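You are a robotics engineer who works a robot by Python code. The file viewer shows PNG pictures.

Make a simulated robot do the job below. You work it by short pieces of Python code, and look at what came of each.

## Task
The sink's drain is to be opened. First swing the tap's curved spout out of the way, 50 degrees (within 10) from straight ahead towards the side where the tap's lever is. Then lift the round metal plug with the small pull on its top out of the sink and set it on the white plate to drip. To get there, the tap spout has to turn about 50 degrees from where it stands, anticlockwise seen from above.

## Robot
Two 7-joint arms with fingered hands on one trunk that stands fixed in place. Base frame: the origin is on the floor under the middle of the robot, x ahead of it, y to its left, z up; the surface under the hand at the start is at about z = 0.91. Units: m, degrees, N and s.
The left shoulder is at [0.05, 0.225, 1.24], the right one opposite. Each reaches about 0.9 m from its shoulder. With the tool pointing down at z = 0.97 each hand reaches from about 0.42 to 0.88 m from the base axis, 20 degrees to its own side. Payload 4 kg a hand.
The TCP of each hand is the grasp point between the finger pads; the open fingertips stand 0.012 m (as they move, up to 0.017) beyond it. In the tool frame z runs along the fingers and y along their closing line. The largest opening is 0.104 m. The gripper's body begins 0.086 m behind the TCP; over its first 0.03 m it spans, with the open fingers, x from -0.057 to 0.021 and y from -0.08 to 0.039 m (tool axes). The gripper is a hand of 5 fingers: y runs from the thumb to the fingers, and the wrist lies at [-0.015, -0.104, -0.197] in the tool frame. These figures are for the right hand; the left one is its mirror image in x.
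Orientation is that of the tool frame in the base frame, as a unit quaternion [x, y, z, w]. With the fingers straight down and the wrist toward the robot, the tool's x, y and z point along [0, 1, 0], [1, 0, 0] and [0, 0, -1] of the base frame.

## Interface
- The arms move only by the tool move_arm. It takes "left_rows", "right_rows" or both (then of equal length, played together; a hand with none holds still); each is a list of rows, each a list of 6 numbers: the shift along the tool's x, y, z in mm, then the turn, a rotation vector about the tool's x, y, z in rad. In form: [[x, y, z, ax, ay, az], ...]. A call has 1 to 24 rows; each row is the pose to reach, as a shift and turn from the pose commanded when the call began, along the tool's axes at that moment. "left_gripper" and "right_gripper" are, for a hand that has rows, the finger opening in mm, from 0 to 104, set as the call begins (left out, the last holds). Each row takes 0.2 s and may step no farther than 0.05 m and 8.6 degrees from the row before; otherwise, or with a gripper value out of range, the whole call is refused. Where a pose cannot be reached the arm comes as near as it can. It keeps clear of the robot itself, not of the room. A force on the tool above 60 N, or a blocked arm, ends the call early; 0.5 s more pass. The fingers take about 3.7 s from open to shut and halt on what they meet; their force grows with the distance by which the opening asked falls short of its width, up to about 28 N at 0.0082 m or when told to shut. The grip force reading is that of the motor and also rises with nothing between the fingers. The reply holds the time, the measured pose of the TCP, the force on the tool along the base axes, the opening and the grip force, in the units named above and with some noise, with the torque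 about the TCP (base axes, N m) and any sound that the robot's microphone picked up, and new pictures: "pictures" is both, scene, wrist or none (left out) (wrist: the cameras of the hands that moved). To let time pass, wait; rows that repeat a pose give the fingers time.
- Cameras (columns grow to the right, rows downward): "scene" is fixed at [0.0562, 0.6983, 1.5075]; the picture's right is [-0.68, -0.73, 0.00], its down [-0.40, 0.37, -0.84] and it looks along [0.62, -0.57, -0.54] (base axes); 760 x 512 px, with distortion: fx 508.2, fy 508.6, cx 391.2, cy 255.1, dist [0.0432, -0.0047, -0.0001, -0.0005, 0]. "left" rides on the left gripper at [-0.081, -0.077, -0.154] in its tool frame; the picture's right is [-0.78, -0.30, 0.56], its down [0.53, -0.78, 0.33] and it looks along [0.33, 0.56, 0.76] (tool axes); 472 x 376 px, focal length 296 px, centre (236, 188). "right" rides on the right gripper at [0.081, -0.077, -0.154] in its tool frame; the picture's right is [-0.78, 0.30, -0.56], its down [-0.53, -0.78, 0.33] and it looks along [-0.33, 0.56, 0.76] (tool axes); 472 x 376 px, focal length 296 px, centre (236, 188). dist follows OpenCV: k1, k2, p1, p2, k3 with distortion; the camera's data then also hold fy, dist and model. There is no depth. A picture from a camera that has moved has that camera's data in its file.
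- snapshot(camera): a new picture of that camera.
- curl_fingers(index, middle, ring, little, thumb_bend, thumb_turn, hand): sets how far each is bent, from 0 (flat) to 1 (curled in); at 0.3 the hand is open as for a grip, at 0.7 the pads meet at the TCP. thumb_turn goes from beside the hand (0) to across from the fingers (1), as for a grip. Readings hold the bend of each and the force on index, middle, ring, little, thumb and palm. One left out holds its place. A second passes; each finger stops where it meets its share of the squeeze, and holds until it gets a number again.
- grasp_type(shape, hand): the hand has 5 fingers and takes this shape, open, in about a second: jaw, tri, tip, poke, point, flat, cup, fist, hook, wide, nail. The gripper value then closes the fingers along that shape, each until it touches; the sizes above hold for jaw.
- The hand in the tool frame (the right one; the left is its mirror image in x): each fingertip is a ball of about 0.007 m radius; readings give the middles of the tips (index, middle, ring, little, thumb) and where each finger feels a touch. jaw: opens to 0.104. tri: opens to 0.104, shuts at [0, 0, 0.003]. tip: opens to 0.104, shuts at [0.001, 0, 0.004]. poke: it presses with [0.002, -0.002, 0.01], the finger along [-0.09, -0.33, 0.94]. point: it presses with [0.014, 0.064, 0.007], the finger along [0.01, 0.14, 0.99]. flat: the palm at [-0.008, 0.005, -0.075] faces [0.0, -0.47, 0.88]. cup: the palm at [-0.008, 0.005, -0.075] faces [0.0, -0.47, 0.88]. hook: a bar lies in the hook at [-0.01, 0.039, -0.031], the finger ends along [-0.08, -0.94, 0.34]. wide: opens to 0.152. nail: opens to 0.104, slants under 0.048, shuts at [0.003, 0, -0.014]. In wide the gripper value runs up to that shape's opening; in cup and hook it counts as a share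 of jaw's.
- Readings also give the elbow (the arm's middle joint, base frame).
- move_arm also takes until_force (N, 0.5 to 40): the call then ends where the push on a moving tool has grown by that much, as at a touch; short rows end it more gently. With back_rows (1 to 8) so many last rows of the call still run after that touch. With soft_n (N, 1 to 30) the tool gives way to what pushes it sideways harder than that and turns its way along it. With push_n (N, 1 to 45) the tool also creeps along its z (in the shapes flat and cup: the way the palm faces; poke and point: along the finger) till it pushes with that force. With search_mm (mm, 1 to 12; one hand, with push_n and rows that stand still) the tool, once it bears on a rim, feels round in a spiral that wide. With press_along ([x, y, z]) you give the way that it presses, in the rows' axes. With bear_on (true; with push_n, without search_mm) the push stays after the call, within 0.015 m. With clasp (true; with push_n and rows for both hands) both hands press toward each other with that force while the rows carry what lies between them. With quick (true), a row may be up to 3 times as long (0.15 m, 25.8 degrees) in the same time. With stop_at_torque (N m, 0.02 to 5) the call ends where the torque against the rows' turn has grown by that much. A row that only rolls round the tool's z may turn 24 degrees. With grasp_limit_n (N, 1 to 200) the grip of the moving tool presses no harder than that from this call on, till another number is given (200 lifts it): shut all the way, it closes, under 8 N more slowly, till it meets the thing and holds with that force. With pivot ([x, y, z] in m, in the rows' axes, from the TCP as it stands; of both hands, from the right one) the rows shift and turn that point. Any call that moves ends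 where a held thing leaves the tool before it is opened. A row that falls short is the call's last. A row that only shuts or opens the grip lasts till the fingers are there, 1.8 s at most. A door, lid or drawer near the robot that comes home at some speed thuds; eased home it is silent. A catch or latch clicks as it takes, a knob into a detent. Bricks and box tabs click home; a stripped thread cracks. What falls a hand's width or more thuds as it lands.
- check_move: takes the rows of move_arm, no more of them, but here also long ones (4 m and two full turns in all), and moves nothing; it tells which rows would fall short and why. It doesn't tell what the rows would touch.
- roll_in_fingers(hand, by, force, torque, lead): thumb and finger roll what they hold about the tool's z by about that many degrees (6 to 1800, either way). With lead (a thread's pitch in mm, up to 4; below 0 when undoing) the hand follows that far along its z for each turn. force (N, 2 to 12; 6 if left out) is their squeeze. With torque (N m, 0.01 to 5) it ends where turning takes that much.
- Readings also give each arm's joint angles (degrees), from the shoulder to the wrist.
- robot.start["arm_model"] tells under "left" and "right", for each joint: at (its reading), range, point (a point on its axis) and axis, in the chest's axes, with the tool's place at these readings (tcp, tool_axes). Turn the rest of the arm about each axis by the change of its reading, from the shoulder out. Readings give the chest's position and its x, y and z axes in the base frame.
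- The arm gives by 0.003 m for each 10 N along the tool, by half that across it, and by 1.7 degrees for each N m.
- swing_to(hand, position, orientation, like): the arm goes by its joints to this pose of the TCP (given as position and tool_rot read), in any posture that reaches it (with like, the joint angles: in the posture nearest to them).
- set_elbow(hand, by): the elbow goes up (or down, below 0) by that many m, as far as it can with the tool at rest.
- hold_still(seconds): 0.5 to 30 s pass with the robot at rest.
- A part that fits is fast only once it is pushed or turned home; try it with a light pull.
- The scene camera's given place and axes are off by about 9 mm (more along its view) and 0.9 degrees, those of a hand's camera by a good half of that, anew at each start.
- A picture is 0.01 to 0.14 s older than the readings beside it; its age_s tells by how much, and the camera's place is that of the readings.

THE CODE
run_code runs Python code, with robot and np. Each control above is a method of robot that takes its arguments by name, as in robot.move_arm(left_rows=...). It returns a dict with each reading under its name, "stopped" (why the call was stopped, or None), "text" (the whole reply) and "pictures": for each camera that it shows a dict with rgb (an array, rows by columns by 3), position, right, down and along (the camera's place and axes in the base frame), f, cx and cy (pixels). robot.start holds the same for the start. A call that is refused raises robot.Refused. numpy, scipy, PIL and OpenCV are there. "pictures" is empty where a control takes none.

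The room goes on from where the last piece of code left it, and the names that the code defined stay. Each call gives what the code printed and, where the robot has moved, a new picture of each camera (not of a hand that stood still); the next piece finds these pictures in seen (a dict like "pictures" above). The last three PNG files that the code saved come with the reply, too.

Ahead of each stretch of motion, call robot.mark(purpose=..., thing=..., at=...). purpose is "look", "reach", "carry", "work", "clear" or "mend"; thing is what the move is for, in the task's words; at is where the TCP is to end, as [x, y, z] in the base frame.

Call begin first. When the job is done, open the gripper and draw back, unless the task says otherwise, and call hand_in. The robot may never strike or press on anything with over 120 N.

Request:
begin()

```text
The code runs in /workdir/runs/start0.
time_s: 0.0
left_position: [0.4907, 0.4102, 1.3602]
left_tool_rot: [0.557, 0.831, 0.001, 0.0]
left_ft_force: [0.2, 0.2, -0.4]
left_torque: [-0.01, -0.03, 0.0]
left_grip_width: 0.1034
left_gripper_force: 0.0
left_shape: jaw
left_bend: [0.3, 0.3, 0.3, 0.3, 0.3, 0.97]
left_finger forces: [0.1, 0.0, 0.0, 0.1, 0.0, 0.0]
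left_fingertips: [[-0.0057, 0.0586, 0.0028], [0.0111, 0.0589, 0.004], [0.0278, 0.0601, 0.0005], [0.0436, 0.0565, -0.0187], [-0.0004, -0.0588, 0.0025]]
left_joint angles: [-11.4, 123.9, 39.9, 94.7, 100.2, -83.4, 45.9]
left_elbow: [0.1076, 0.5082, 1.4395]
right_position: [0.5164, -0.0004, 1.261]
right_tool_rot: [0.557, 0.831, -0.001, -0.001]
right_ft_force: [0.2, 0.6, 0.5]
right_torque: [-0.01, 0.01, -0.03]
right_grip_width: 0.1038
right_gripper_force: 0.1
right_shape: jaw
right_bend: [0.3, 0.3, 0.3, 0.3, 0.3, 0.97]
right_finger forces: [0.0, 0.1, 0.0, 0.0, 0.0, 0.1]
right_fingertips: [[0.0053, 0.0577, 0.0026], [-0.0103, 0.0586, 0.004], [-0.0277, 0.0583, 0.0001], [-0.0429, 0.0574, -0.0184], [-0.0006, -0.0591, 0.0016]]
right_joint angles: [99.1, 22.1, -63.2, 100.2, 73.0, -96.8, 51.8]
right_elbow: [0.376, -0.3406, 1.299]
chest position: [0.0011, 0.0015, 1.2398]
chest axes: [[1.0, 0.0, 0.0], [0.0, 1.0, 0.0], [0.0, 0.0, 1.0]]
at 0 s; pictures: scene, right, left
```

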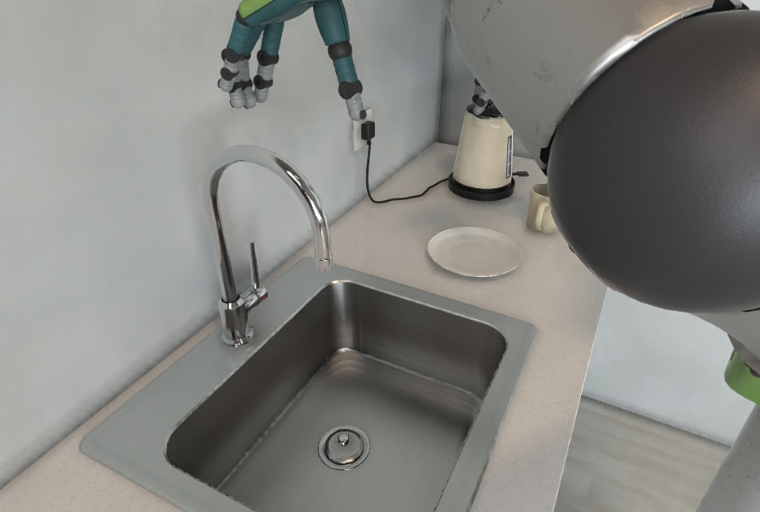

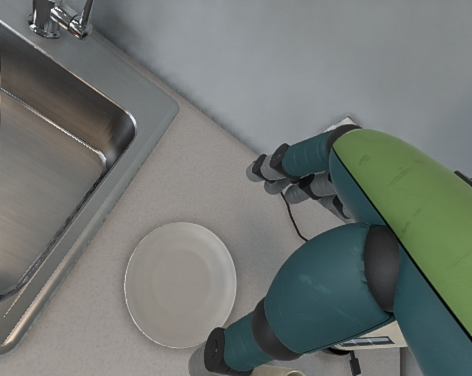

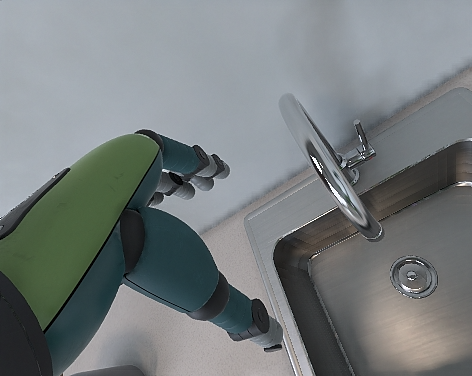

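```python
import numpy as np, cv2, os
from PIL import Image
S=robot.start
print(S.keys())
for k,p in S['pictures'].items():
    print(k,{a:(b if a!='rgb' else b.shape) for a,b in p.items()})
    Image.fromarray(p['rgb']).save(f'start_{k}.png')
print(S['arm_model'])
def big(p,name,box=None,sc=3):
    im=Image.fromarray(p['rgb'])
    if box: im=im.crop(box)
    im=im.resize((im.width*sc,im.height*sc),Image.BICUBIC); im.save(name)
P0=S['pictures']
big(P0['scene'],'a.png',(180,120,420,500),4)
big(P0['left'],'b.png',(250,70,472,320),5)
big(P0['right'],'c.png',(0,0,300,376),4)
print(os.getcwd())
```

```text
dict_keys(['stopped', 'text', 'time_s', 'left_position', 'left_tool_rot', 'left_ft_force', 'left_torque', 'left_grip_width', 'left_gripper_force', 'left_shape', 'left_bend', 'left_finger forces', 'left_fingertips', 'left_joint angles', 'left_elbow', 'right_position', 'right_tool_rot', 'right_ft_force', 'right_torque', 'right_grip_width', 'right_gripper_force', 'right_shape', 'right_bend', 'right_finger forces', 'right_fingertips', 'right_joint angles', 'right_elbow', 'chest position', 'chest axes', 'pictures', 'arm_model'])
scene {'position': array([0.0562, 0.6983, 1.5075]), 'right': array([-0.68  , -0.7332,  0.    ]), 'down': array([-0.3955,  0.3668, -0.8421]), 'along': array([ 0.6174, -0.5726, -0.5394]), 'f': 508.2, 'cx': 391.2, 'cy': 255.1, 'fy': 508.6, 'dist': array([ 0.0432, -0.0047, -0.0001, -0.0005,  0.    ]), 'model': 'radial', 'age_s': 0.124, 'rgb': (512, 760, 3)}
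right {'position': array([0.4145, 0.0463, 1.4163]), 'right': array([ 0.5675, -0.6069,  0.5564]), 'down': array([-0.5168, -0.7887, -0.3331]), 'along': array([ 0.641 , -0.0985, -0.7612]), 'f': 296.1, 'cx': 236.0, 'cy': 188.0, 'age_s': 0.108, 'rgb': (376, 472, 3)}
left {'position': array([0.4508, 0.3047, 1.5143]), 'right': array([ 0.0194, -0.8305, -0.5568]), 'down': array([-0.9213,  0.2016, -0.3327]), 'along': array([ 0.3885,  0.5194, -0.7611]), 'f': 296.1, 'cx': 236.0, 'cy': 188.0, 'age_s': 0.105, 'rgb': (376, 472, 3)}
{'left': {'at': [-11.43, 123.87, 39.93, 94.69, 100.25, -83.39, 45.91], 'range': [[-66.0, 170.0], [-23.0, 147.0], [-147.0, 147.0], [2.0, 144.0], [-164.0, 164.0], [-115.0, 115.0], [-172.0, 172.0]], 'point': [[0.05, 0.155, 0.0], [0.05, 0.225, 0.0], [0.0616, 0.3122, 0.0574], [0.1058, 0.5084, 0.1986], [0.1987, 0.4796, 0.2444], [0.3884, 0.3844, 0.3172], [0.419, 0.3969, 0.2733]], 'axis': [[0.0, -1.0, 0.0], [0.9802, 0.0, -0.1981], [-0.1104, -0.8303, -0.5463], [0.503, 0.4274, -0.7512], [-0.8453, 0.4244, -0.3245], [-0.2667, -0.8616, -0.432], [-0.5572, -0.2278, 0.7985]], 'slides': [False, False, False, False, False, False, False], 'tcp': [0.4908, 0.41, 0.12], 'tool_axes': [[-0.3792, 0.9253, -0.0006], [0.9253, 0.3792, 0.0002], [0.0004, -0.0004, -1.0]]}, 'right': {'at': [99.07, 22.08, -63.2, 100.18, 72.98, -96.78, 51.78], 'range': [[-66.0, 170.0], [-23.0, 147.0], [-147.0, 147.0], [2.0, 144.0], [-164.0, 164.0], [-115.0, 115.0], [-172.0, 172.0]], 'point': [[0.05, -0.155, 0.0], [0.05, -0.225, 0.0], [0.1461, -0.2645, 0.0153], [0.3755, -0.34, 0.0611], [0.4044, -0.2515, 0.1148], [0.4256, -0.0539, 0.219], [0.4562, -0.0414, 0.1751]], 'axis': [[0.0, -1.0, 0.0], [0.1577, 0.0, -0.9875], [0.9151, -0.3758, 0.1461], [-0.3081, -0.4179, 0.8547], [0.0944, 0.8805, 0.4645], [0.815, -0.3363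, 0.4719], [0.5566, 0.2277, -0.7989]], 'slides': [False, False, False, False, False, False, False], 'tcp': [0.5165, -0.0005, 0.0218], 'tool_axes': [[-0.3775, 0.926, 0.001], [0.926, 0.3775, -0.0005], [-0.0008, 0.0007, -1.0]]}}
/workdir/runs/start0
at 0 s; pictures: a.png, b.png, c.png
```

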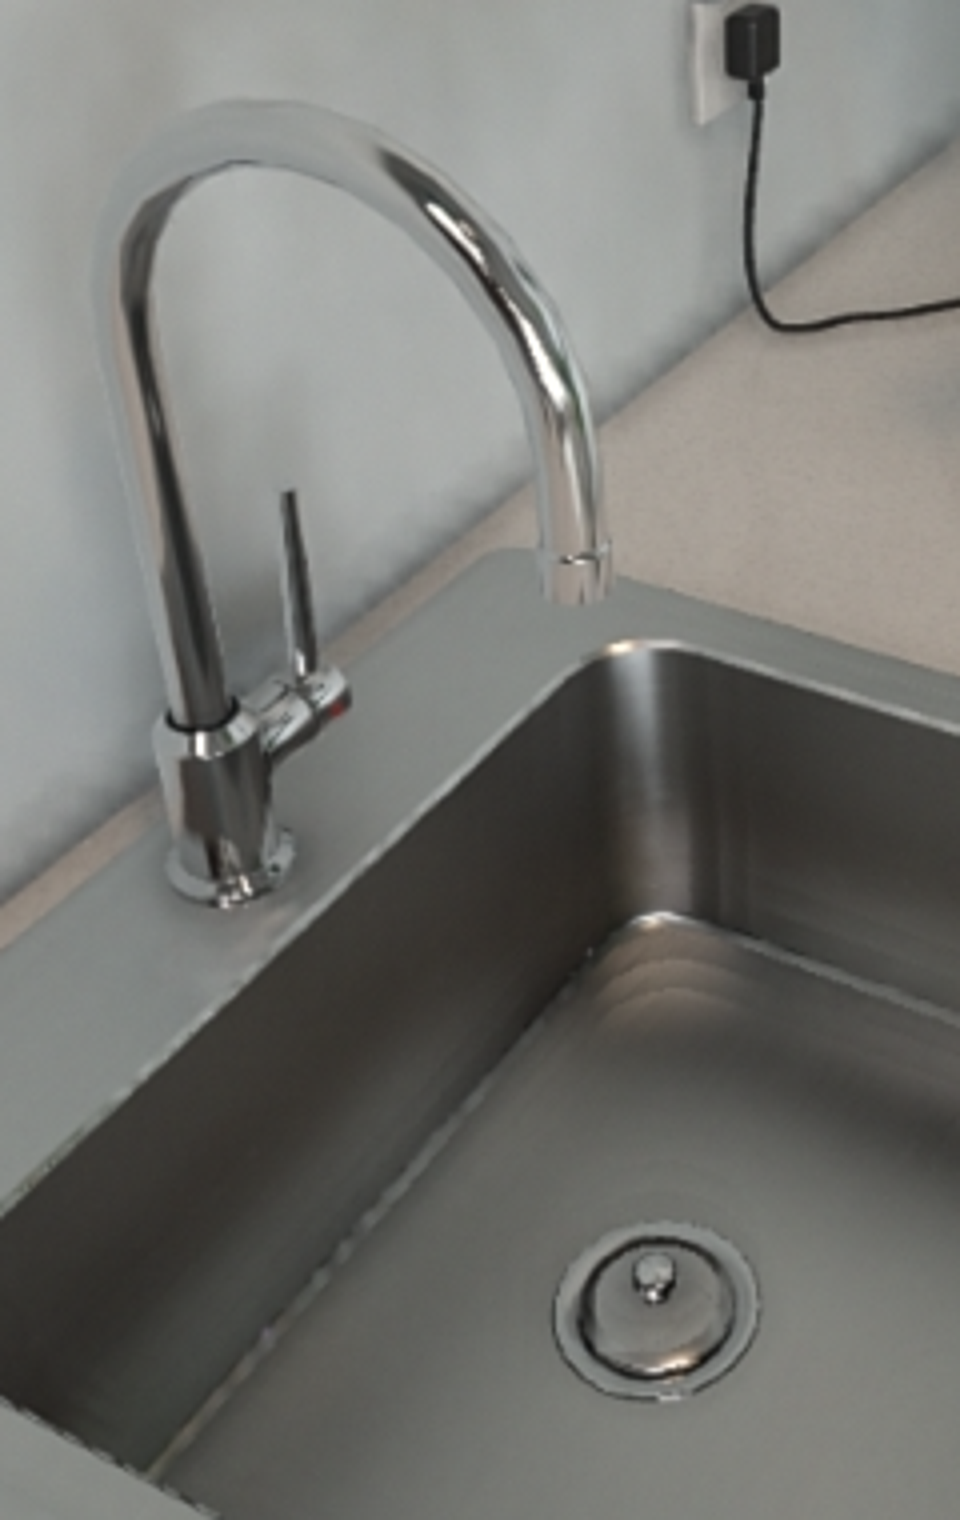

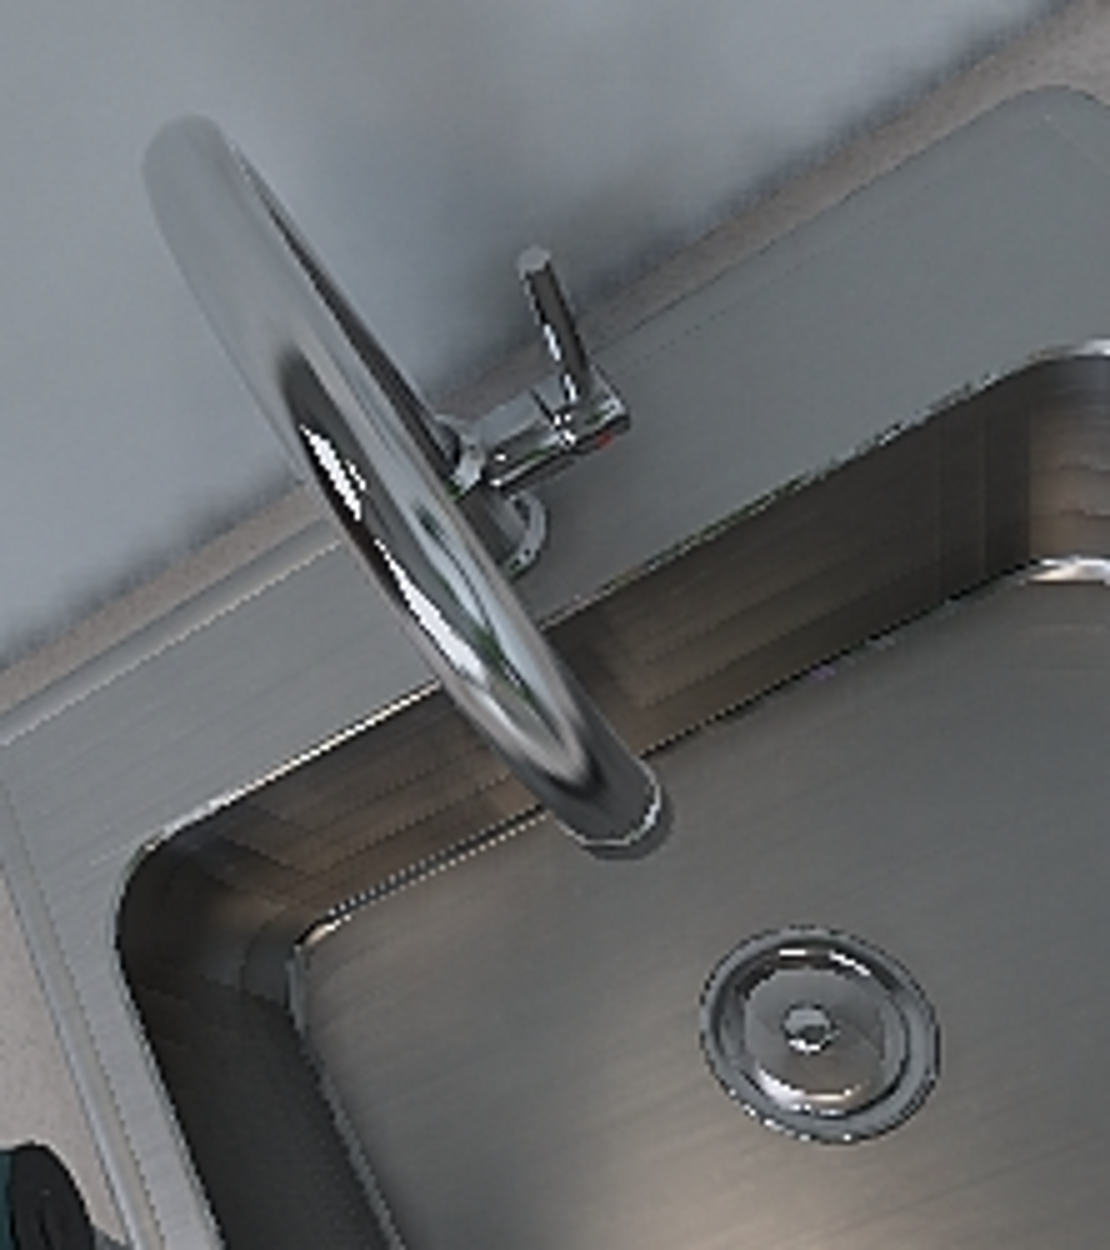

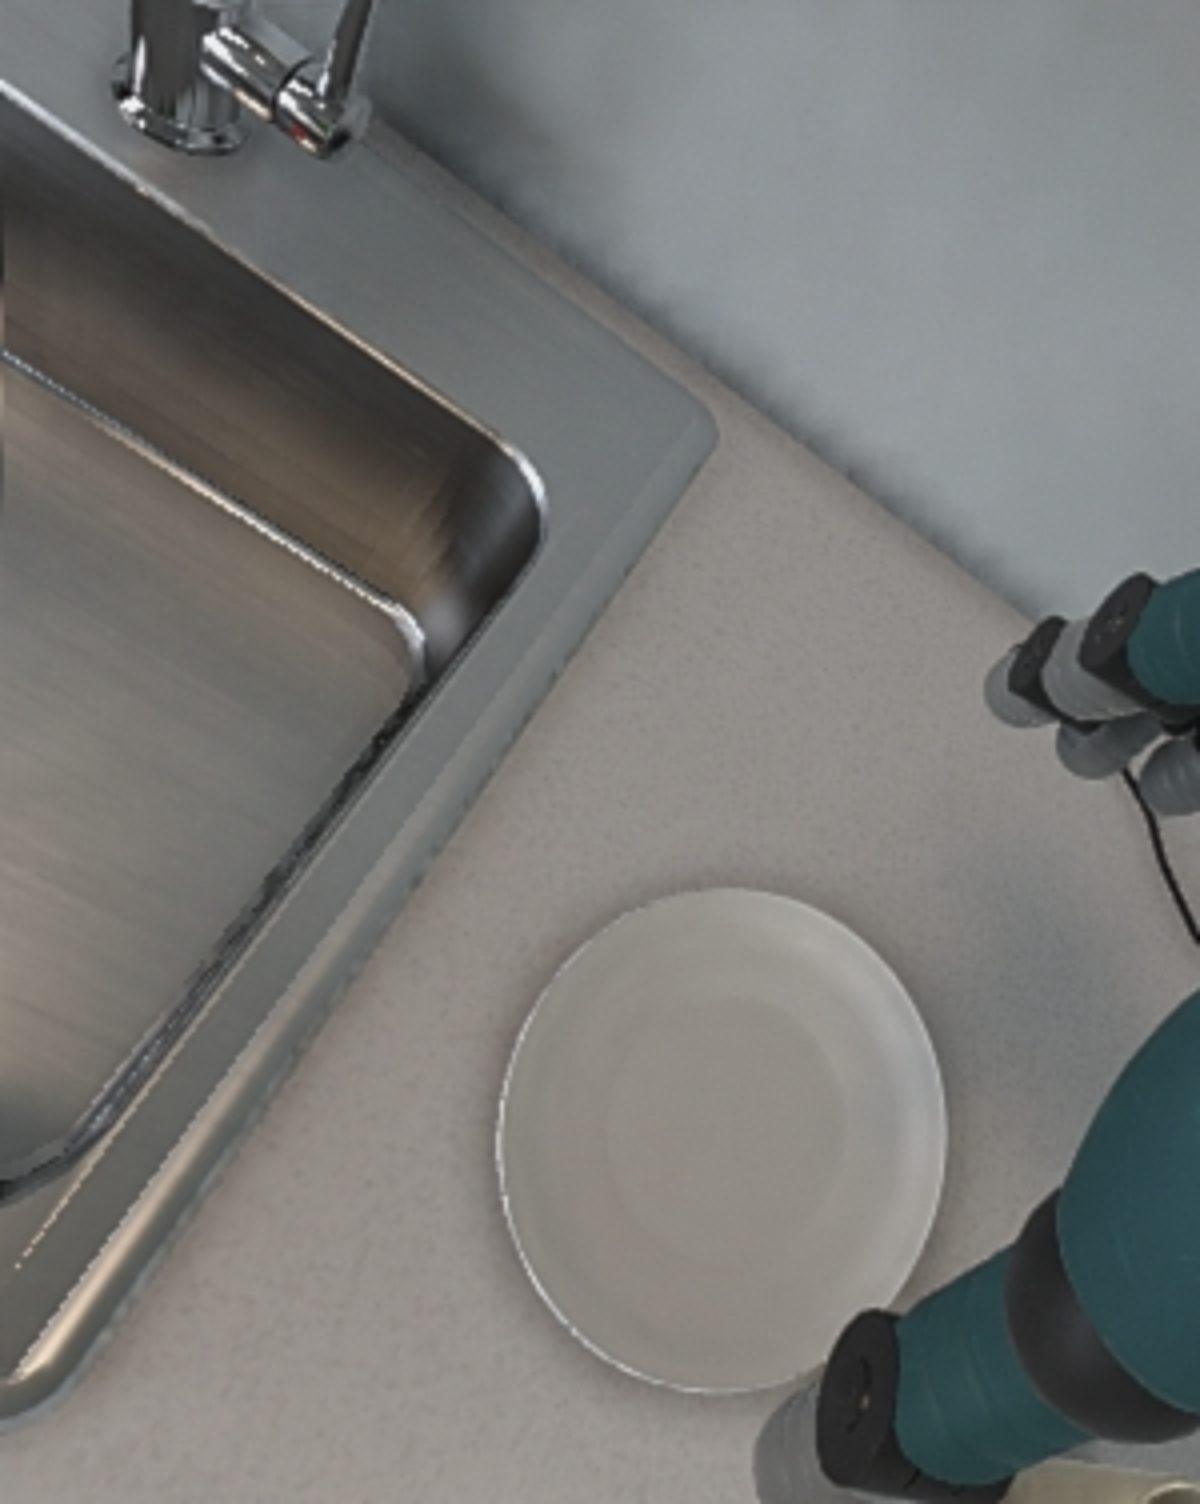

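```python
def ray(p,u,v):
    fx=p['f']; fy=p.get('fy',fx)
    if 'dist' in p:
        K=np.array([[fx,0,p['cx']],[0,fy,p['cy']],[0,0,1]])
        x,y=cv2.undistortPoints(np.array([[[u,v]]],float),K,np.array(p['dist'],float))[0,0]
    else: x,y=(u-p['cx'])/fx,(v-p['cy'])/fy
    d=x*np.array(p['right'])+y*np.array(p['down'])+np.array(p['along'])
    return np.array(p['position']),d/np.linalg.norm(d)
def proj(p,X):
    X=np.atleast_2d(X)-np.array(p['position'])
    c=np.stack([X@np.array(p['right']),X@np.array(p['down']),X@np.array(p['along'])],1)
    fx=p['f']; fy=p.get('fy',fx)
    K=np.array([[fx,0,p['cx']],[0,fy,p['cy']],[0,0,1]])
    return cv2.projectPoints(c,np.zeros(3),np.zeros(3),K,np.array(p.get('dist',np.zeros(5)),float))[0][:,0]
def tri(*obs):
    A=np.zeros((3,3));b=np.zeros(3);R=[]
    for p,u,v in obs:
        o,d=ray(p,u,v);M=np.eye(3)-np.outer(d,d);A+=M;b+=M@o;R.append((o,M))
    X=np.linalg.solve(A,b)
    return X.round(4),[round(float(np.linalg.norm(M@(X-o))),4) for o,M in R]
def onz(p,u,v,z):
    o,d=ray(p,u,v);return (o+d*(z-o[2])/d[2]).round(4)
sc,L,Rr=P0['scene'],P0['left'],P0['right']
def a(u,v): return (sc,180+u/4-.5,120+v/4-.5)
def b(u,v): return (L,250+u/5-.5,70+v/5-.5)
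def c(u,v): return (Rr,u/4-.5,v/4-.5)
print('knob',tri(a(654,1270),b(806,1022)))
print('drain',tri(a(657,1311),b(820,1035)))
print('lever tip',tri(a(289,490),b(534,260)))
print('red',tri(a(338,709),b(604,439),c(297,133)))
print('spout tip',tri(a(577,592),b(625,820)))
print('spout ring',tri(a(577,550),b(612,800)))
print('base',tri(a(231,865),c(180,100)), onz(*a(231,865),.915),onz(*c(180,100),.915),onz(*b(490,525),.915))
print('sink corner',tri(a(505,548),b(1060,88),c(716,425)))
print('plate',tri((sc,474.5,251.5),c(722,1140)))
for nm,uv in dict(fl=(80,447),fr=(535,326),inl=(166,450),inr=(342,281),infr=(505,338),edge1=(606,292),edge2=(555,510)).items(): print(nm,onz(sc,*uv,.912))
```

```text
knob (array([0.5375, 0.3629, 0.7575]), [0.0029, 0.0029])
drain (array([0.536 , 0.3618, 0.7301]), [0.0047, 0.0047])
lever tip (array([0.7482, 0.3727, 1.066 ]), [0.0011, 0.0011])
red (array([0.7255, 0.3759, 0.9642]), [0.0039, 0.0035, 0.0052])
spout tip (array([0.5485, 0.367 , 1.111 ]), [0.002, 0.002])
spout ring (array([0.5492, 0.3661, 1.1278]), [0.0011, 0.0011])
base (array([0.7182, 0.4396, 0.9159]), [0.0047, 0.0047]) [0.7259 0.4393 0.915 ] [0.7137 0.4365 0.915 ] [0.7254 0.4285 0.915 ]
sink corner (array([0.8573, 0.2031, 0.9094]), [0.0038, 0.0018, 0.0021])
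plate (array([ 0.61  , -0.0732,  0.9169]), [0.009, 0.009])
fl [0.6715 0.7002 0.912 ]
fr [0.3926 0.0375 0.912 ]
inl [0.5874 0.6193 0.912 ]
inr [0.7343 0.2043 0.912 ]
infr [0.4096 0.1024 0.912 ]
edge1 [ 0.3574 -0.1491  0.912 ]
edge2 [0.1843 0.3092 0.912 ]
at 0 s; pictures: none, as the robot has not moved
```

```python
def avg(cam,n=8):
    ps=[]
    for i in range(n):
        r=robot.snapshot(camera=cam); ps.append(r['pictures'][cam])
    p=dict(ps[-1]); p['rgb']=np.mean([q['rgb'].astype(float) for q in ps],0).round().astype(np.uint8)
    for k in ('position','right','down','along'): p[k]=np.mean([q[k] for q in ps],0)
    return p
sc,L,Rr=avg('scene'),avg('left'),avg('right')
print(L['position'],L['along'],Rr['position'],Rr['along'])
from scipy.spatial.transform import Rotation as Rot
def tips(r,h):
    return np.array(r[h+'_position'])+Rot.from_quat(r[h+'_tool_rot']).apply(r[h+'_fingertips'])
def show(p,name,box,s,pts=None,gain=1.0,rad=3):
    im=Image.fromarray(np.clip(p['rgb']*float(gain),0,255).astype(np.uint8)).crop(box); im=np.array(im.resize((im.width*s,im.height*s),Image.BICUBIC))
    if pts is not None:
        for u,v in proj(p,np.array(pts,float)):
            cv2.circle(im,(int(round((u+.5-box[0])*s)),int(round((v+.5-box[1])*s))),rad,(255,0,0),-1)
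    Image.fromarray(im).save(name)
show(sc,'a.png',(200,0,520,290),4,np.vstack([tips(S,'left'),tips(S,'right')]))
show(sc,'b.png',(305,410,385,480),14,gain=1.4)
show(L,'c.png',(130,70,472,376),4,tips(S,'left'),gain=1.3)
```

```text
[0.4508 0.3047 1.5143] [ 0.3885  0.5194 -0.7611] [0.4145 0.0463 1.4163] [ 0.641  -0.0985 -0.7612]
at 0 s; pictures: a.png, b.png, c.png
```

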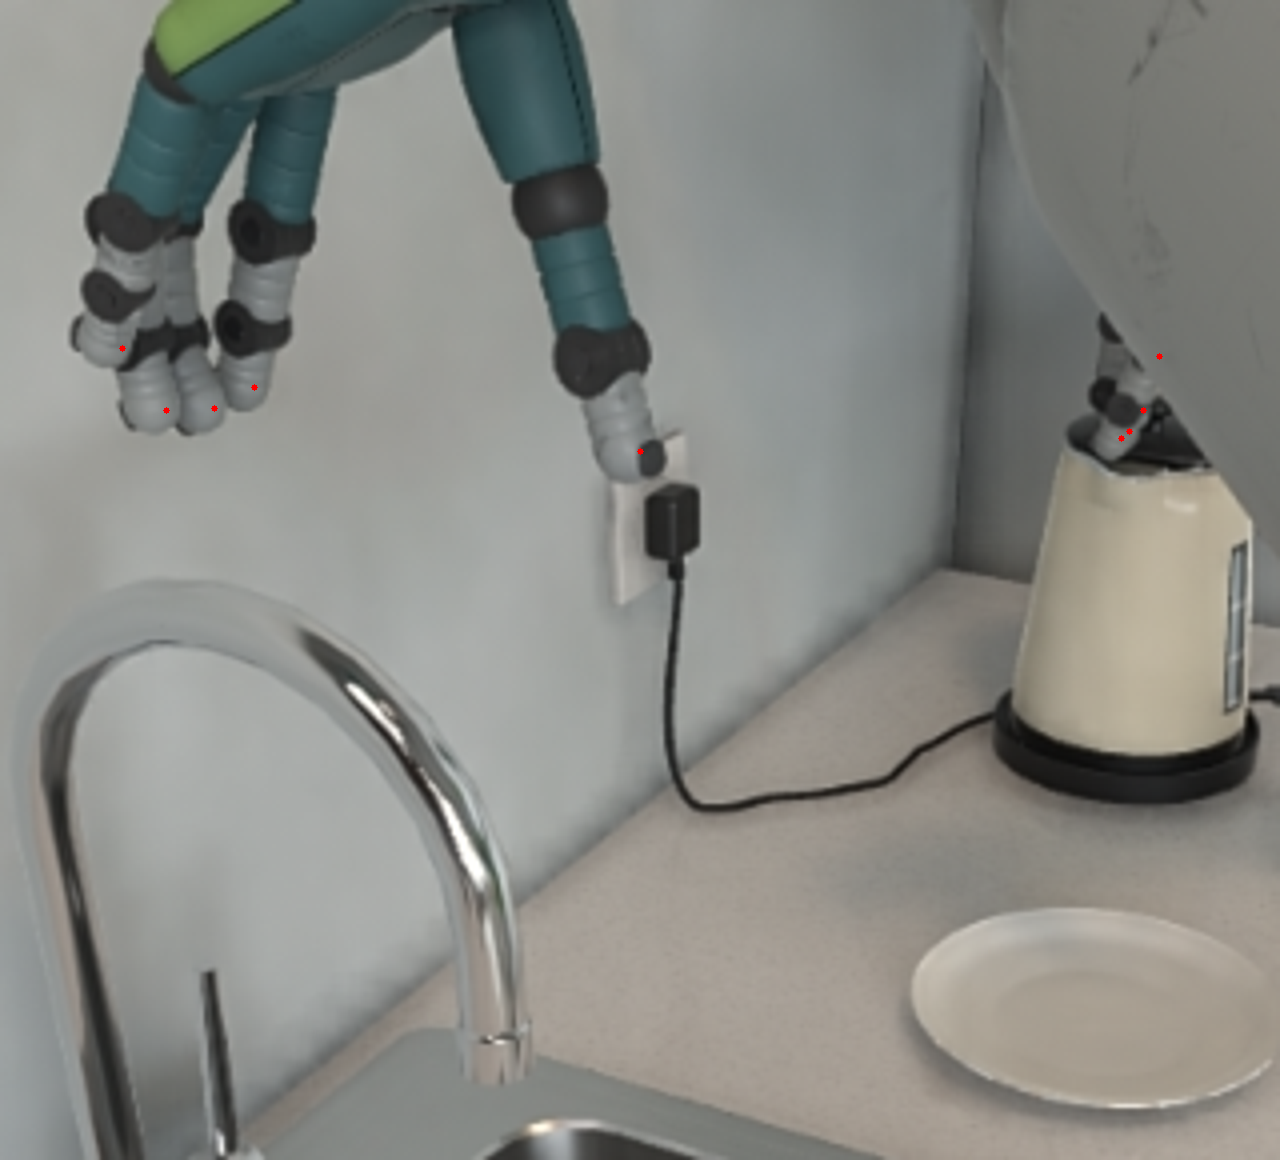

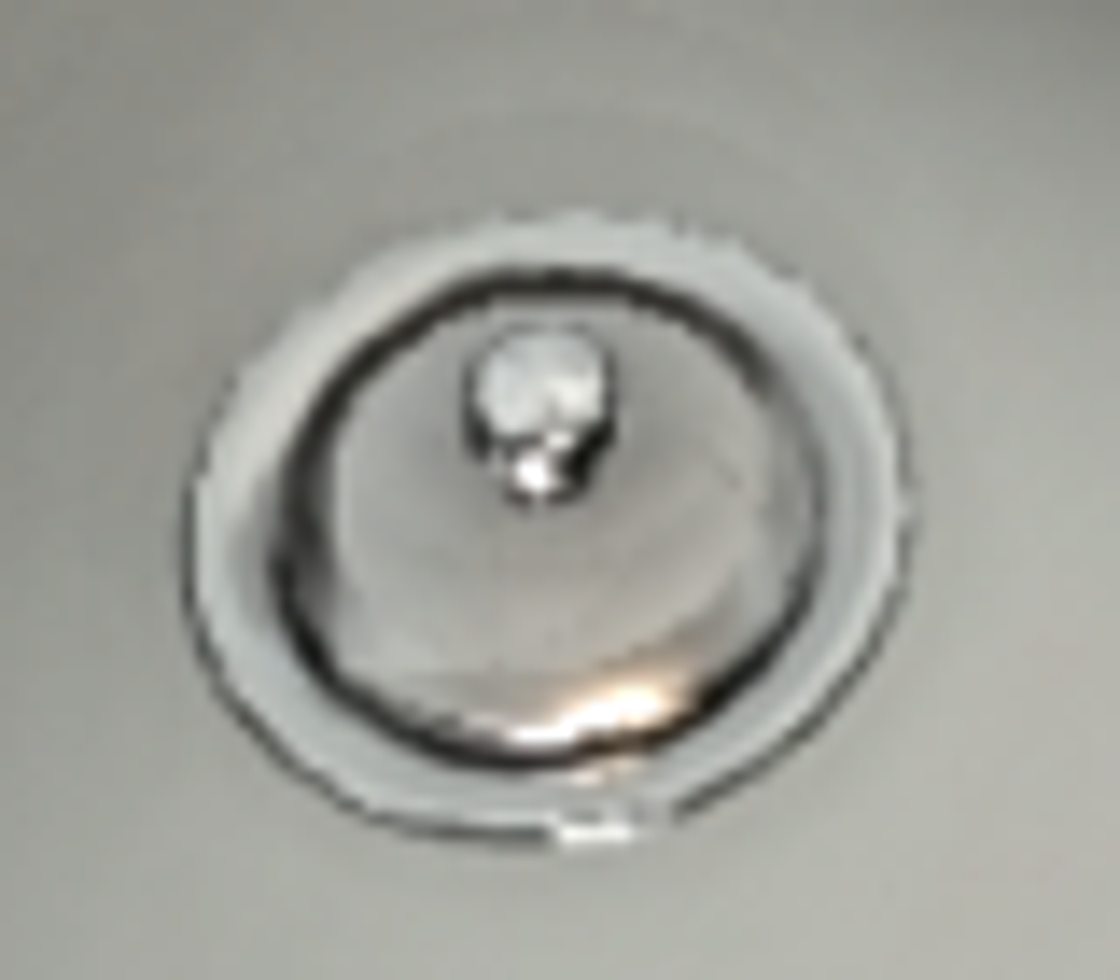

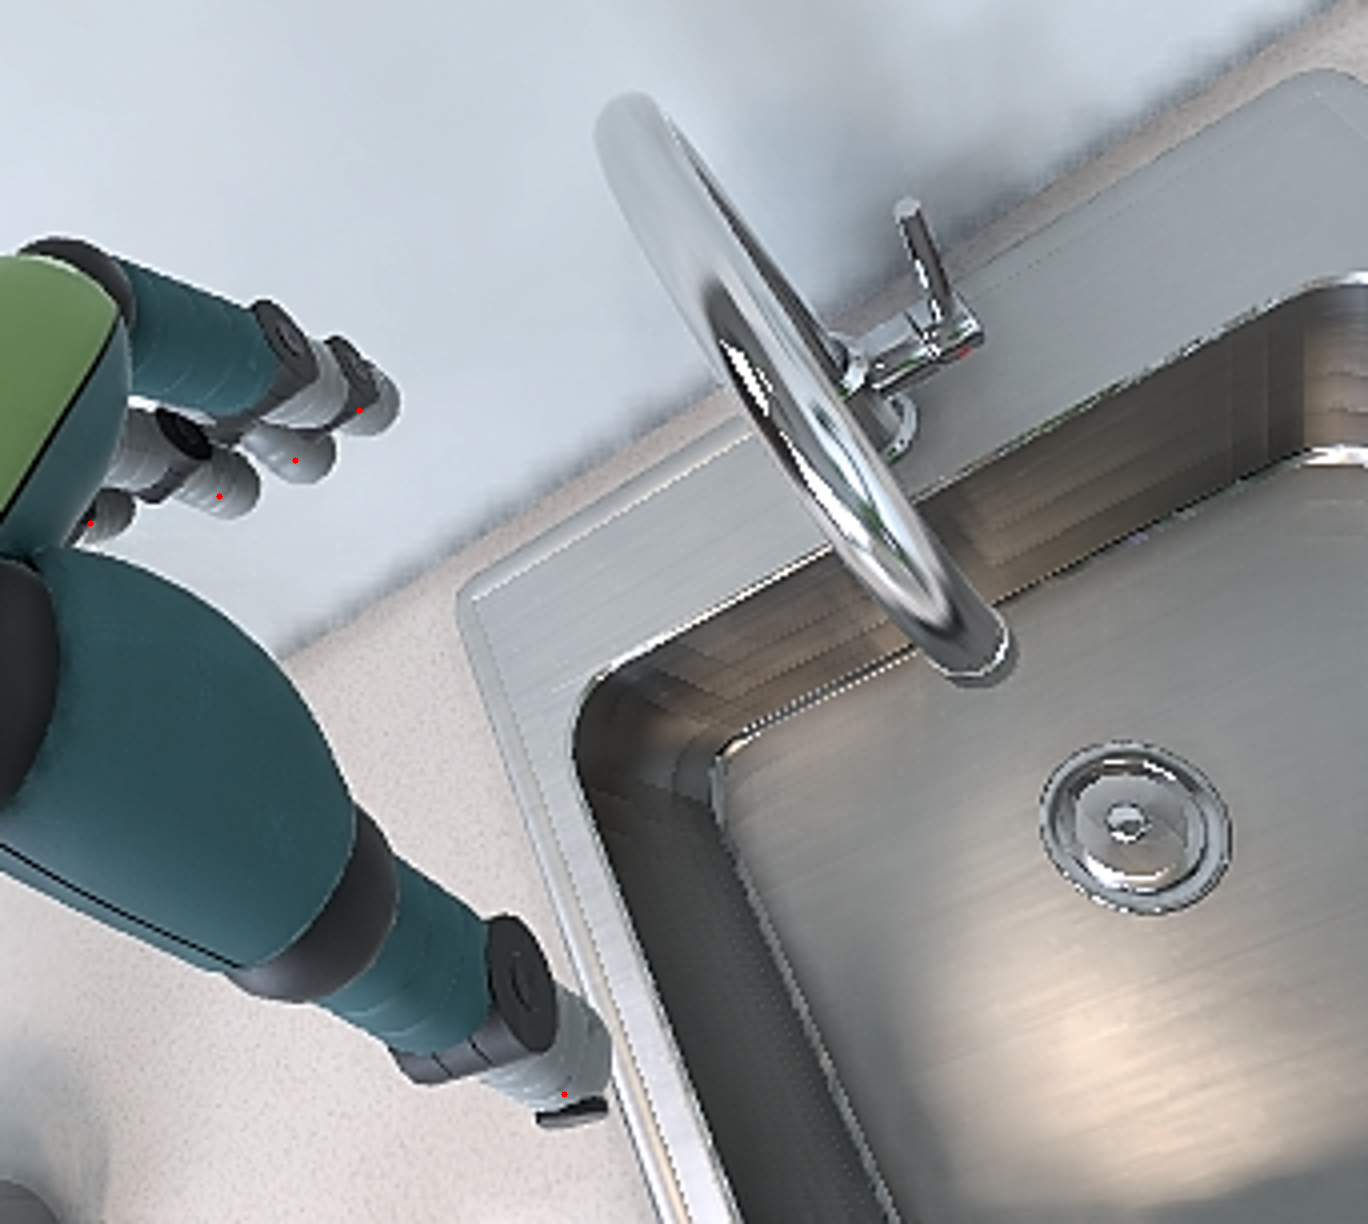

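```python
from scipy.optimize import least_squares
def corr(p,x):
    M=np.array([p['right'],p['down'],p['along']]).T
    M2=M@Rot.from_rotvec(x[3:6]).as_matrix()
    q=dict(p); q['position']=np.array(p['position'])+M@x[:3]; q['right'],q['down'],q['along']=M2.T
    return q
def px(box,s,u,v): return (box[0]+u/s-.5,box[1]+v/s-.5)
OBS=[] # (camname,pic,uv,point name or xyz,sigma)
def add(nm,cam,p,uv,s=0.7): OBS.append((cam,p,np.array(uv),nm,s))
A=lambda u,v:px((180,120),4,u,v); B=lambda u,v:px((250,70),5,u,v); C=lambda u,v:px((0,0),4,u,v)
for nm,aa,bb,cc,s in [('knob',(654,1272),(806,1024),None,.6),('drain',(657,1311),(820,1035),None,.5),('lever',(289,491),(534,260),None,.6),('red',(338,709),(604,439),(297,133),.6),('ring',(577,550),(612,800),None,1),('base',(231,865),(490,528),(180,100),1.2),('corner',(505,549),(1060,88),(716,425),1.5),('incorner',(630,645),(1090,350),(535,478),2.5)]:
    add(nm,'scene',sc,A(*aa),s)
    if bb: add(nm,'left',L,B(*bb),s)
    if cc: add(nm,'right',Rr,C(*cc),s)
add('cornerL','scene',sc,(80,446),1.5); add('cornerL','left',L,px((130,70),4,459,590),1.5)
add('cornerFR','scene',sc,(534,325),1.5); add('cornerFR','right',Rr,C(5,1425),2)
tl=tips(S,'left'); tr=tips(S,'right')
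for i,uv in enumerate([(244,386),(200,408),(150,406),(104,341),(626,452)]): add(tl[i],'scene',sc,px((200,0),4,*uv),1.5)
add(tr[0],'scene',sc,px((200,0),4,1112,443),2)
for i,uv in enumerate([(367,403),(304,453),(230,489),(103,514)]): add(tl[i],'left',L,px((130,70),4,*uv),2)
for i,uv in enumerate([(1022,688),(1092,744),(1175,780)]): add(tr[i],'right',Rr,C(*uv),2)
ZP={'corner':.912,'cornerL':.912,'cornerFR':.912}
def BA():
    names=sorted({o[3] for o in OBS if isinstance(o[3],str)})
    X0=[tri(*[(o[1],*o[2]) for o in OBS if isinstance(o[3],str) and o[3]==n])[0] for n in names]
    ci={'scene':0,'left':6,'right':12}
    def res(x):
        r=[]
        for c_,sp,sr in (('scene',.006,.009),('left',.003,.005),('right',.003,.005)):
            r+=list(x[ci[c_]:ci[c_]+3]/sp)+list(x[ci[c_]+3:ci[c_]+6]/sr)
        Pn=dict(zip(names,x[19:].reshape(-1,3)))
        for cam,p,uv,nm,s in OBS:
            X=Pn[nm] if isinstance(nm,str) else nm
            r+=list((proj(corr(p,x[ci[cam]:ci[cam]+6]),X)[0]-uv)/s)
        for n in ZP: r.append((Pn[n][2]-x[18])/.001)
        r.append((x[18]-.911)/.005)
        return np.array(r)
    so=least_squares(res,np.r_[np.zeros(18),.911,np.ravel(X0)])
    x=so.x; print('cost',so.cost,'top',x[18])
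    return {k:x[i:i+6] for k,i in ci.items()},dict(zip(names,x[19:].reshape(-1,3)))
CAL,PT=BA()
np.set_printoptions(precision=4,suppress=True,linewidth=150)
print(CAL)
for k,v in PT.items(): print(k,v)
d=PT['cornerL']-PT['corner']; print(np.degrees(np.arctan2(d[1],d[0]))-90)
d=PT['corner']-PT['cornerFR']; print(np.degrees(np.arctan2(d[1],d[0])))
d=PT['base']-PT['ring']; print(np.degrees(np.arctan2(d[1],d[0])),np.hypot(*d[:2]))
scc,Lc,Rc=corr(sc,CAL['scene']),corr(L,CAL['left']),corr(Rr,CAL['right'])
ang=np.arctan2(d[1],d[0]); U=np.array([np.cos(ang),np.sin(ang),0]); V=np.array([-U[1],U[0],0]); Z=np.array([0,0,1.])
for uv in [(490,1000),(484,900),(440,770),(365,680),(280,628),(180,610),(90,640),(48,720),(45,800),(75,980),(110,1150)]:
    o,dd=ray(scc,*px((200,0),4,*uv)); X=o+dd*((PT['base']-o)@V)/(dd@V); print(uv,round(-(X-PT['base'])@U,4),round(X[2],4))
for nm,uv in dict(front=(470,430),front2=(440,500),back=(250,355),left=(200,480),right=(430,303),edge=(580,400),wall=(150,370)).items():
    X=onz(scc,*uv,.914)-PT['drain']; print(nm,round(X@U,3),round(X@V,3))
```

```text
cost 22.51762869373352 top 0.9115498801858689
{'scene': array([ 0.0018, -0.0003, -0.0028, -0.0006,  0.0062, -0.0076]), 'left': array([-0.0007,  0.0015, -0.003 , -0.0028, -0.0018,  0.0068]), 'right': array([-0.004 ,  0.0003,  0.0071,  0.0033,  0.0033,  0.0059])}
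base [0.7176 0.434  0.915 ]
corner [0.8501 0.2023 0.9116]
cornerFR [0.3846 0.0284 0.9118]
cornerL [0.6664 0.6947 0.9113]
drain [0.5265 0.3612 0.7368]
incorner [0.7336 0.2165 0.9179]
knob [0.5273 0.3626 0.7636]
lever [0.7411 0.3715 1.0671]
red [0.7221 0.3736 0.9644]
ring [0.5433 0.3654 1.13  ]
20.456366893697677
20.48106215286719
21.46290747552895 0.18732462817783757
(490, 1000) 0.1864 1.1416
(484, 900) 0.187 1.1806
(440, 770) 0.174 1.2247
(365, 680) 0.1483 1.2505
(280, 628) 0.1172 1.2621
(180, 610) 0.0774 1.2609
(90, 640) 0.0363 1.2428
(48, 720) 0.01 1.2081
(45, 800) 0.0007 1.1749
(75, 980) -0.0028 1.0977
(110, 1150) -0.0026 1.0172
front -0.217 0.009
front2 -0.216 0.125
back 0.156 0.026
left 0.068 0.232
right -0.059 -0.234
edge -0.348 -0.116
wall 0.275 0.121
at 0 s; pictures: none, as the robot has not moved
```

```python
from scipy.spatial.transform import Slerp, RotationSpline
from scipy.interpolate import CubicSpline, PchipInterpolator
ang=np.radians(21.0); U=np.array([np.cos(ang),np.sin(ang),0]); V=np.array([-U[1],U[0],0])
AX=np.array([0.7185,0.4335,0])
def down(yaw):
    y=np.array([np.cos(np.radians(yaw)),np.sin(np.radians(yaw)),0]); z=-Z
    return Rot.from_matrix(np.array([np.cross(y,z),y,z]).T)
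CMD={h:(np.array(S[h+'_position']),Rot.from_quat(S[h+'_tool_rot'])) for h in('left','right')}
def torows(h,poses):
    p0,R0=CMD[h]
    return [list(map(float,np.r_[R0.inv().apply(p-p0)*1000,(R0.inv()*R).as_rotvec()])) for p,R in poses]
def path(h,wps,n,ease=True):
    W=[CMD[h]]+list(wps)
    s=[0]
    for (p,R),(q,Q) in zip(W,W[1:]): s.append(s[-1]+max(np.linalg.norm(q-p)/.05,(R.inv()*Q).magnitude()/.15,1e-4))
    s=np.array(s)/s[-1]
    f=PchipInterpolator(s,np.array([w[0] for w in W])); g=Slerp(s,Rot.concatenate([w[1] for w in W]))
    k=np.arange(n)+.5; w=np.minimum(1,np.minimum(k,n-k)/(n*.22)) if ease else np.ones(n)
    t=np.clip(np.cumsum(w)/w.sum(),0,1)
    out=[(f(x),g(x)) for x in t]
    al=[CMD[h]]+out
    print(h,'max step',max(np.linalg.norm(b_[0]-a_[0]) for a_,b_ in zip(al,al[1:])).round(4),np.degrees(max((a_[1].inv()*b_[1]).magnitude() for a_,b_ in zip(al,al[1:]))).round(1))
    return out
def rep(r,h):
    print(h,'t',r['time_s'],'stopped',r['stopped'])
    for k in('position','tool_rot','ft_force','torque','grip_width','gripper_force','finger forces','joint angles','elbow'): print('  ',k,r[h+'_'+k])
def go(left=None,right=None,**kw):
    global last
    ar={}
    for h,ps in(('left',left),('right',right)):
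        if ps is not None: ar[h+'_rows']=torows(h,ps)
    r=robot.move_arm(**ar,**kw); last=r
    for h,ps in(('left',left),('right',right)):
        if ps is not None:
            CMD[h]=ps[-1] if not r['stopped'] else (np.array(r[h+'_position']),Rot.from_quat(r[h+'_tool_rot']))
            rep(r,h); print('   err',np.array(r[h+'_position'])-ps[-1][0])
    for l in r['text'].splitlines():
        if 'sound' in l.lower() or 'touch' in l.lower(): print(l)
    return r
tilt=np.radians(30)
zt=np.sin(tilt)*U-np.cos(tilt)*Z; yt=-V
RG=Rot.from_matrix(np.array([np.cross(yt,zt),yt,zt]).T)
G=AX-0.152*U+Z*1.245
def swung(p,R,deg):
    Q=Rot.from_rotvec(Z*np.radians(deg)); return (AX+Q.apply(p-AX),Q*R)
chk=[(G-.06*zt,RG),(G,RG),swung(G,RG,25),swung(G,RG,50),swung(G-.06*zt,RG,50),(np.array([.53,.37,1.2]),down(-5)),(np.array([.527,.362,.86]),down(5)),(np.array([.527,.362,.76]),down(5)),(np.array([.5,.3,1.0]),down(0))]
print(robot.check_move(left_rows=torows('left',chk))['text'])
print(G,swung(G,RG,50)[0])
```

```text
left hand would fall short: row 8, 9 (row 8: joint 1, 2 at its end (1 is at the shoulder); short by 0.067 m and 0.0 degrees; another posture of the arm reaches the last pose)
left fingertips at the last pose, as now bent (base frame): [[0.558, 0.293, 0.997], [0.559, 0.31, 0.996], [0.56, 0.327, 1.0], [0.557, 0.342, 1.019], [0.441, 0.299, 0.998]]
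[0.5766 0.379  1.245 ] [0.669  0.2898 1.245 ]
at 0 s; pictures: scene
```

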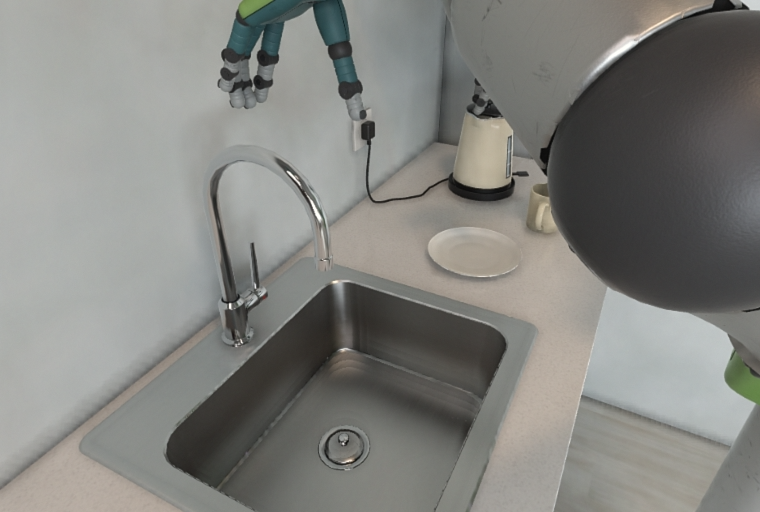

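```python
AM=S['arm_model']; CH=np.array([0.0,0.0,1.24])
def fk(h,q):
    m=AM[h]; R=np.eye(3); t=np.zeros(3); pts=[]; axs=[]
    for i in range(7):
        p=np.array(m['point'][i]); ax=np.array(m['axis'][i]); ax=ax/np.linalg.norm(ax)
        pts.append(R@p+t+CH); axs.append(R@ax)
        Q=Rot.from_rotvec(ax*np.radians(q[i]-m['at'][i])).as_matrix()
        t=t+R@(p-Q@p); R=R@Q
    return R@np.array(m['tcp'])+t+CH,Rot.from_matrix(R@np.array(m['tool_axes']).T),np.array(pts),np.array(axs)
def ik(h,p,R,q0,w=1e-4,margin=1):
    rg=np.array(AM[h]['range']); lo,hi=rg[:,0]+margin,rg[:,1]-margin
    def res(q):
        P,Q,_,_=fk(h,q); return np.r_[(P-p),(Q*R.inv()).as_rotvec()*.3,(q-q0)*w*.1]
    def jac(q):
        P,Q,pts,axs=fk(h,q); return np.vstack([np.cross(axs,P-pts).T*np.pi/180,axs.T*.3*np.pi/180,np.eye(7)*w*.1])
    so=least_squares(res,np.clip(q0,lo+.01,hi-.01),jac,bounds=(lo,hi),max_nfev=80)
    return so.x,np.linalg.norm(so.fun[:6])
rng=np.random.default_rng(0)
def sols(h,p,R,n=40):
    rg=np.array(AM[h]['range']); out=[]
    for i in range(n):
        q,e=ik(h,p,R,rng.uniform(rg[:,0],rg[:,1]))
        if e<.002: out.append(q)
    return sorted(out,key=lambda q:q[1])
K=np.array([.527,.362,.76])
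for h,yaw in(('left',5),('left',-30),('right',45)):
    print(h,yaw)
    for q in sols(h,K,down(yaw)): print('  ',q.round(0),fk(h,q)[2][3])
q=np.array(S['left_joint angles'])
for (p0,R0),(p,R) in zip([CMD['left']]+chk,chk):
    g=Slerp([0,1],Rot.concatenate([R0,R]))
    for t in np.linspace(0,1,9)[1:]: q,e=ik('left',p0+(p-p0)*t,g(t),q)
    print(p,q.round(0),round(e,4),fk('left',q)[2][3])
```

```text
left 5
   [ 16. -11.  38.  95.   2. -70. -35.] [0.1623 0.1677 0.9129]
   [ 91.  -9. 146.  95. 152.  46.  51.] [0.398  0.1836 1.2307]
   [  91.   -9.  146.   95.  -28.  -46. -129.] [0.398  0.1837 1.2307]
   [  91.   -9.  146.   95.  -28.  -46. -129.] [0.398  0.1837 1.2307]
   [  7.   7.  17.  95.  12. -68. -13.] [0.1109 0.2718 0.898 ]
   [  7.   7.  17.  95.  12. -68. -12.] [0.1104 0.2734 0.8981]
   [   4.   27.   -2.   95. -159.   61. -170.] [0.0925 0.3817 0.9293]
   [  5.  36. -11.  95.  24. -58.  20.] [0.0961 0.4257 0.9563]
   [  6.  39. -15.  95.  25. -56.  24.] [0.0996 0.4416 0.9689]
   [   7.   42.  -19.   95. -154.   55. -152.] [0.1029 0.4528 0.9789]
   [ 14.  52. -34.  95.  28. -50.  41.] [0.1227 0.4919 1.0247]
   [  91.   52. -145.   95.   12.  -30.  114.] [0.2763 0.4924 1.2268]
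   [  25.   58.  -52.   95. -152.   45. -128.] [0.146  0.5141 1.0666]
   [  73.   61. -117.   95.   22.  -34.   88.] [0.2268 0.5209 1.1761]
   [ 33.  61. -63.  95.  28. -43.  58.] [0.1592 0.5211 1.0874]
   [  72.   61. -116.   95.   22.  -34.   87.] [0.2249 0.5215 1.1739]
   [  34.   61.  -64.   95. -152.   43. -121.] [0.1606 0.5216 1.0895]
   [ 38.  62. -70.  95.  28. -42.  62.] [0.1671 0.5239 1.0991]
   [  68.   62. -110.   95. -157.   35.  -96.] [0.2168 0.5239 1.1646]
   [  43.   62.  -77.   95. -153.   40. -114.] [0.1763 0.5261 1.1124]
   [ 58.  63. -97.  95.  25. -37.  76.] [0.1997 0.5269 1.1436]
   [ 57.  63. -96.  95.  25. -37.  75.] [0.1984 0.5271 1.142 ]
   [ 49.  63. -85.  95.  27. -39.  69.] [0.1848 0.5271 1.1241]
   [  49.   63.  -85.   95. -153.   39. -110.] [0.1853 0.5272 1.1248]
left -30
   [ 51. -19.  85.  86. 163.  87.  77.] [0.3137 0.1319 1.0286]
   [ 51. -19.  85.  86. 163.  87.  77.] [0.3137 0.1319 1.0286]
   [ 51. -19.  85.  86. 163.  87.  77.] [0.3137 0.1319 1.0286]
   [ 59. -18.  97.  86. 155.  84.  69.] [0.3401 0.1329 1.0662]
   [ 61. -18.  99.  86. 154.  83.  67.] [0.3442 0.1339 1.0726]
   [ 85.  -6. 136.  86. 130.  65.  44.] [0.3974 0.205  1.1975]
   [  22.   -4.   42.   86. -163.   87.  110.] [0.1957 0.2119 0.9215]
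   [  20.   -2.   38.   86. -160.   86.  113.] [0.1844 0.2267 0.9163]
   [ 91.   1. 146.  86. 123.  58.  38.] [0.3999 0.2431 1.2282]
   [ 91.   1. 146.  86. 123.  58.  38.] [0.3999 0.2431 1.2282]
   [ 15.   5.  29.  86.  29. -82. -59.] [0.1595 0.2659 0.9095]
   [ 14.   7.  26.  86.  31. -81. -56.] [0.1523 0.2793 0.9092]
   [  9.  27.   4.  86.  49. -67. -39.] [0.1167 0.3861 0.9359]
   [   9.   34.   -3.   86. -126.   61.  146.] [0.1135 0.4192 0.9552]
   [ 10.  41. -12.  86.  59. -55. -29.] [0.1151 0.4506 0.9797]
   [  91.   54. -146.   86.   71.    2.   24.] [0.2666 0.5003 1.2264]
   [  91.   54. -146.   86. -109.   -2. -155.] [0.2666 0.5003 1.2264]
   [  91.   54. -146.   86. -109.   -2. -156.] [0.2666 0.5003 1.2264]
   [  91.   54. -146.   86. -108.   -2. -156.] [0.2666 0.5003 1.2264]
   [  91.   54. -146.   86. -107.   -2. -157.] [0.2665 0.5003 1.2264]
   [  91.   54. -146.   86.   70.    2.   25.] [0.2661 0.5007 1.226 ]
   [  89.   55. -143.   86.   18.    1.   76.] [0.2598 0.5051 1.2205]
   [  89.   55. -143.   86. -163.   -1. -103.] [0.2598 0.5051 1.2205]
   [  89.   55. -143.   86. -163.   -1. -103.] [0.2598 0.5051 1.2204]
   [  89.   55. -142.   86.    8.    1.   85.] [0.2593 0.5054 1.22  ]
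   [  89.   55. -142.   86.   -5.    1.   98.] [0.2587 0.5059 1.2194]
   [  89.   55. -142.   86.   -5.    1.   98.] [0.2587 0.5059 1.2194]
   [  88.   56. -141.   86.  -26.    1.  119.] [0.2576 0.5066 1.2184]
   [  23.   57.  -43.   86. -109.   37.  162.] [0.1418 0.512  1.0609]
   [  82.   59. -130.   86.   95.   -6.   -7.] [0.2385 0.5178 1.1998]
   [ 45.  64. -78.  86.  79. -25. -11.] [0.1763 0.5299 1.1218]
   [  47.   64.  -79.   86. -100.   24.  169.] [0.1779 0.5301 1.1242]
   [ 56.  64. -92.  86. -98.  20. 171.] [0.1911 0.5309 1.1431]
right 45
[0.5486 0.3683 1.297 ] [-31. 113.  54.  94. 122. -63. -57.] 0.0 [0.1385 0.5408 1.3638]
[0.5766 0.379  1.245 ] [-38. 113.  53.  92. 122. -57. -61.] 0.0 [0.151  0.5415 1.3517]
[0.6129 0.3242 1.245 ] [-34. 128.  44.  97. 100. -47. -14.] 0.0 [0.1878 0.4928 1.4194]
[0.669  0.2898 1.245 ] [-42. 146.  45.  86.  89. -55.  19.] 0.0 [0.2584 0.4095 1.4531]
[0.6592 0.2614 1.297 ] [-44. 146.  58.  83.  88. -66.  17.] 0.0 [0.2651 0.4069 1.4486]
[0.53 0.37 1.2 ] [-38. 110.  54. 106.  92. -66.  29.] 0.0 [0.1412 0.5489 1.338 ]
[0.527 0.362 0.86 ] [-65. 129.  19. 107.  25. -29. 109.] 0.0 [0.2616 0.4934 1.3178]
[0.527 0.362 0.76 ] [-65. 146.   1. 105.  -8. -25. 157.] 0.0719 [0.3215 0.4205 1.3446]
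[0.5 0.3 1. ] [-35. 146.   3. 123.  37. -22. 114.] 0.0 [0.234  0.4197 1.466 ]
at 0 s; pictures: none, as the robot has not moved
```

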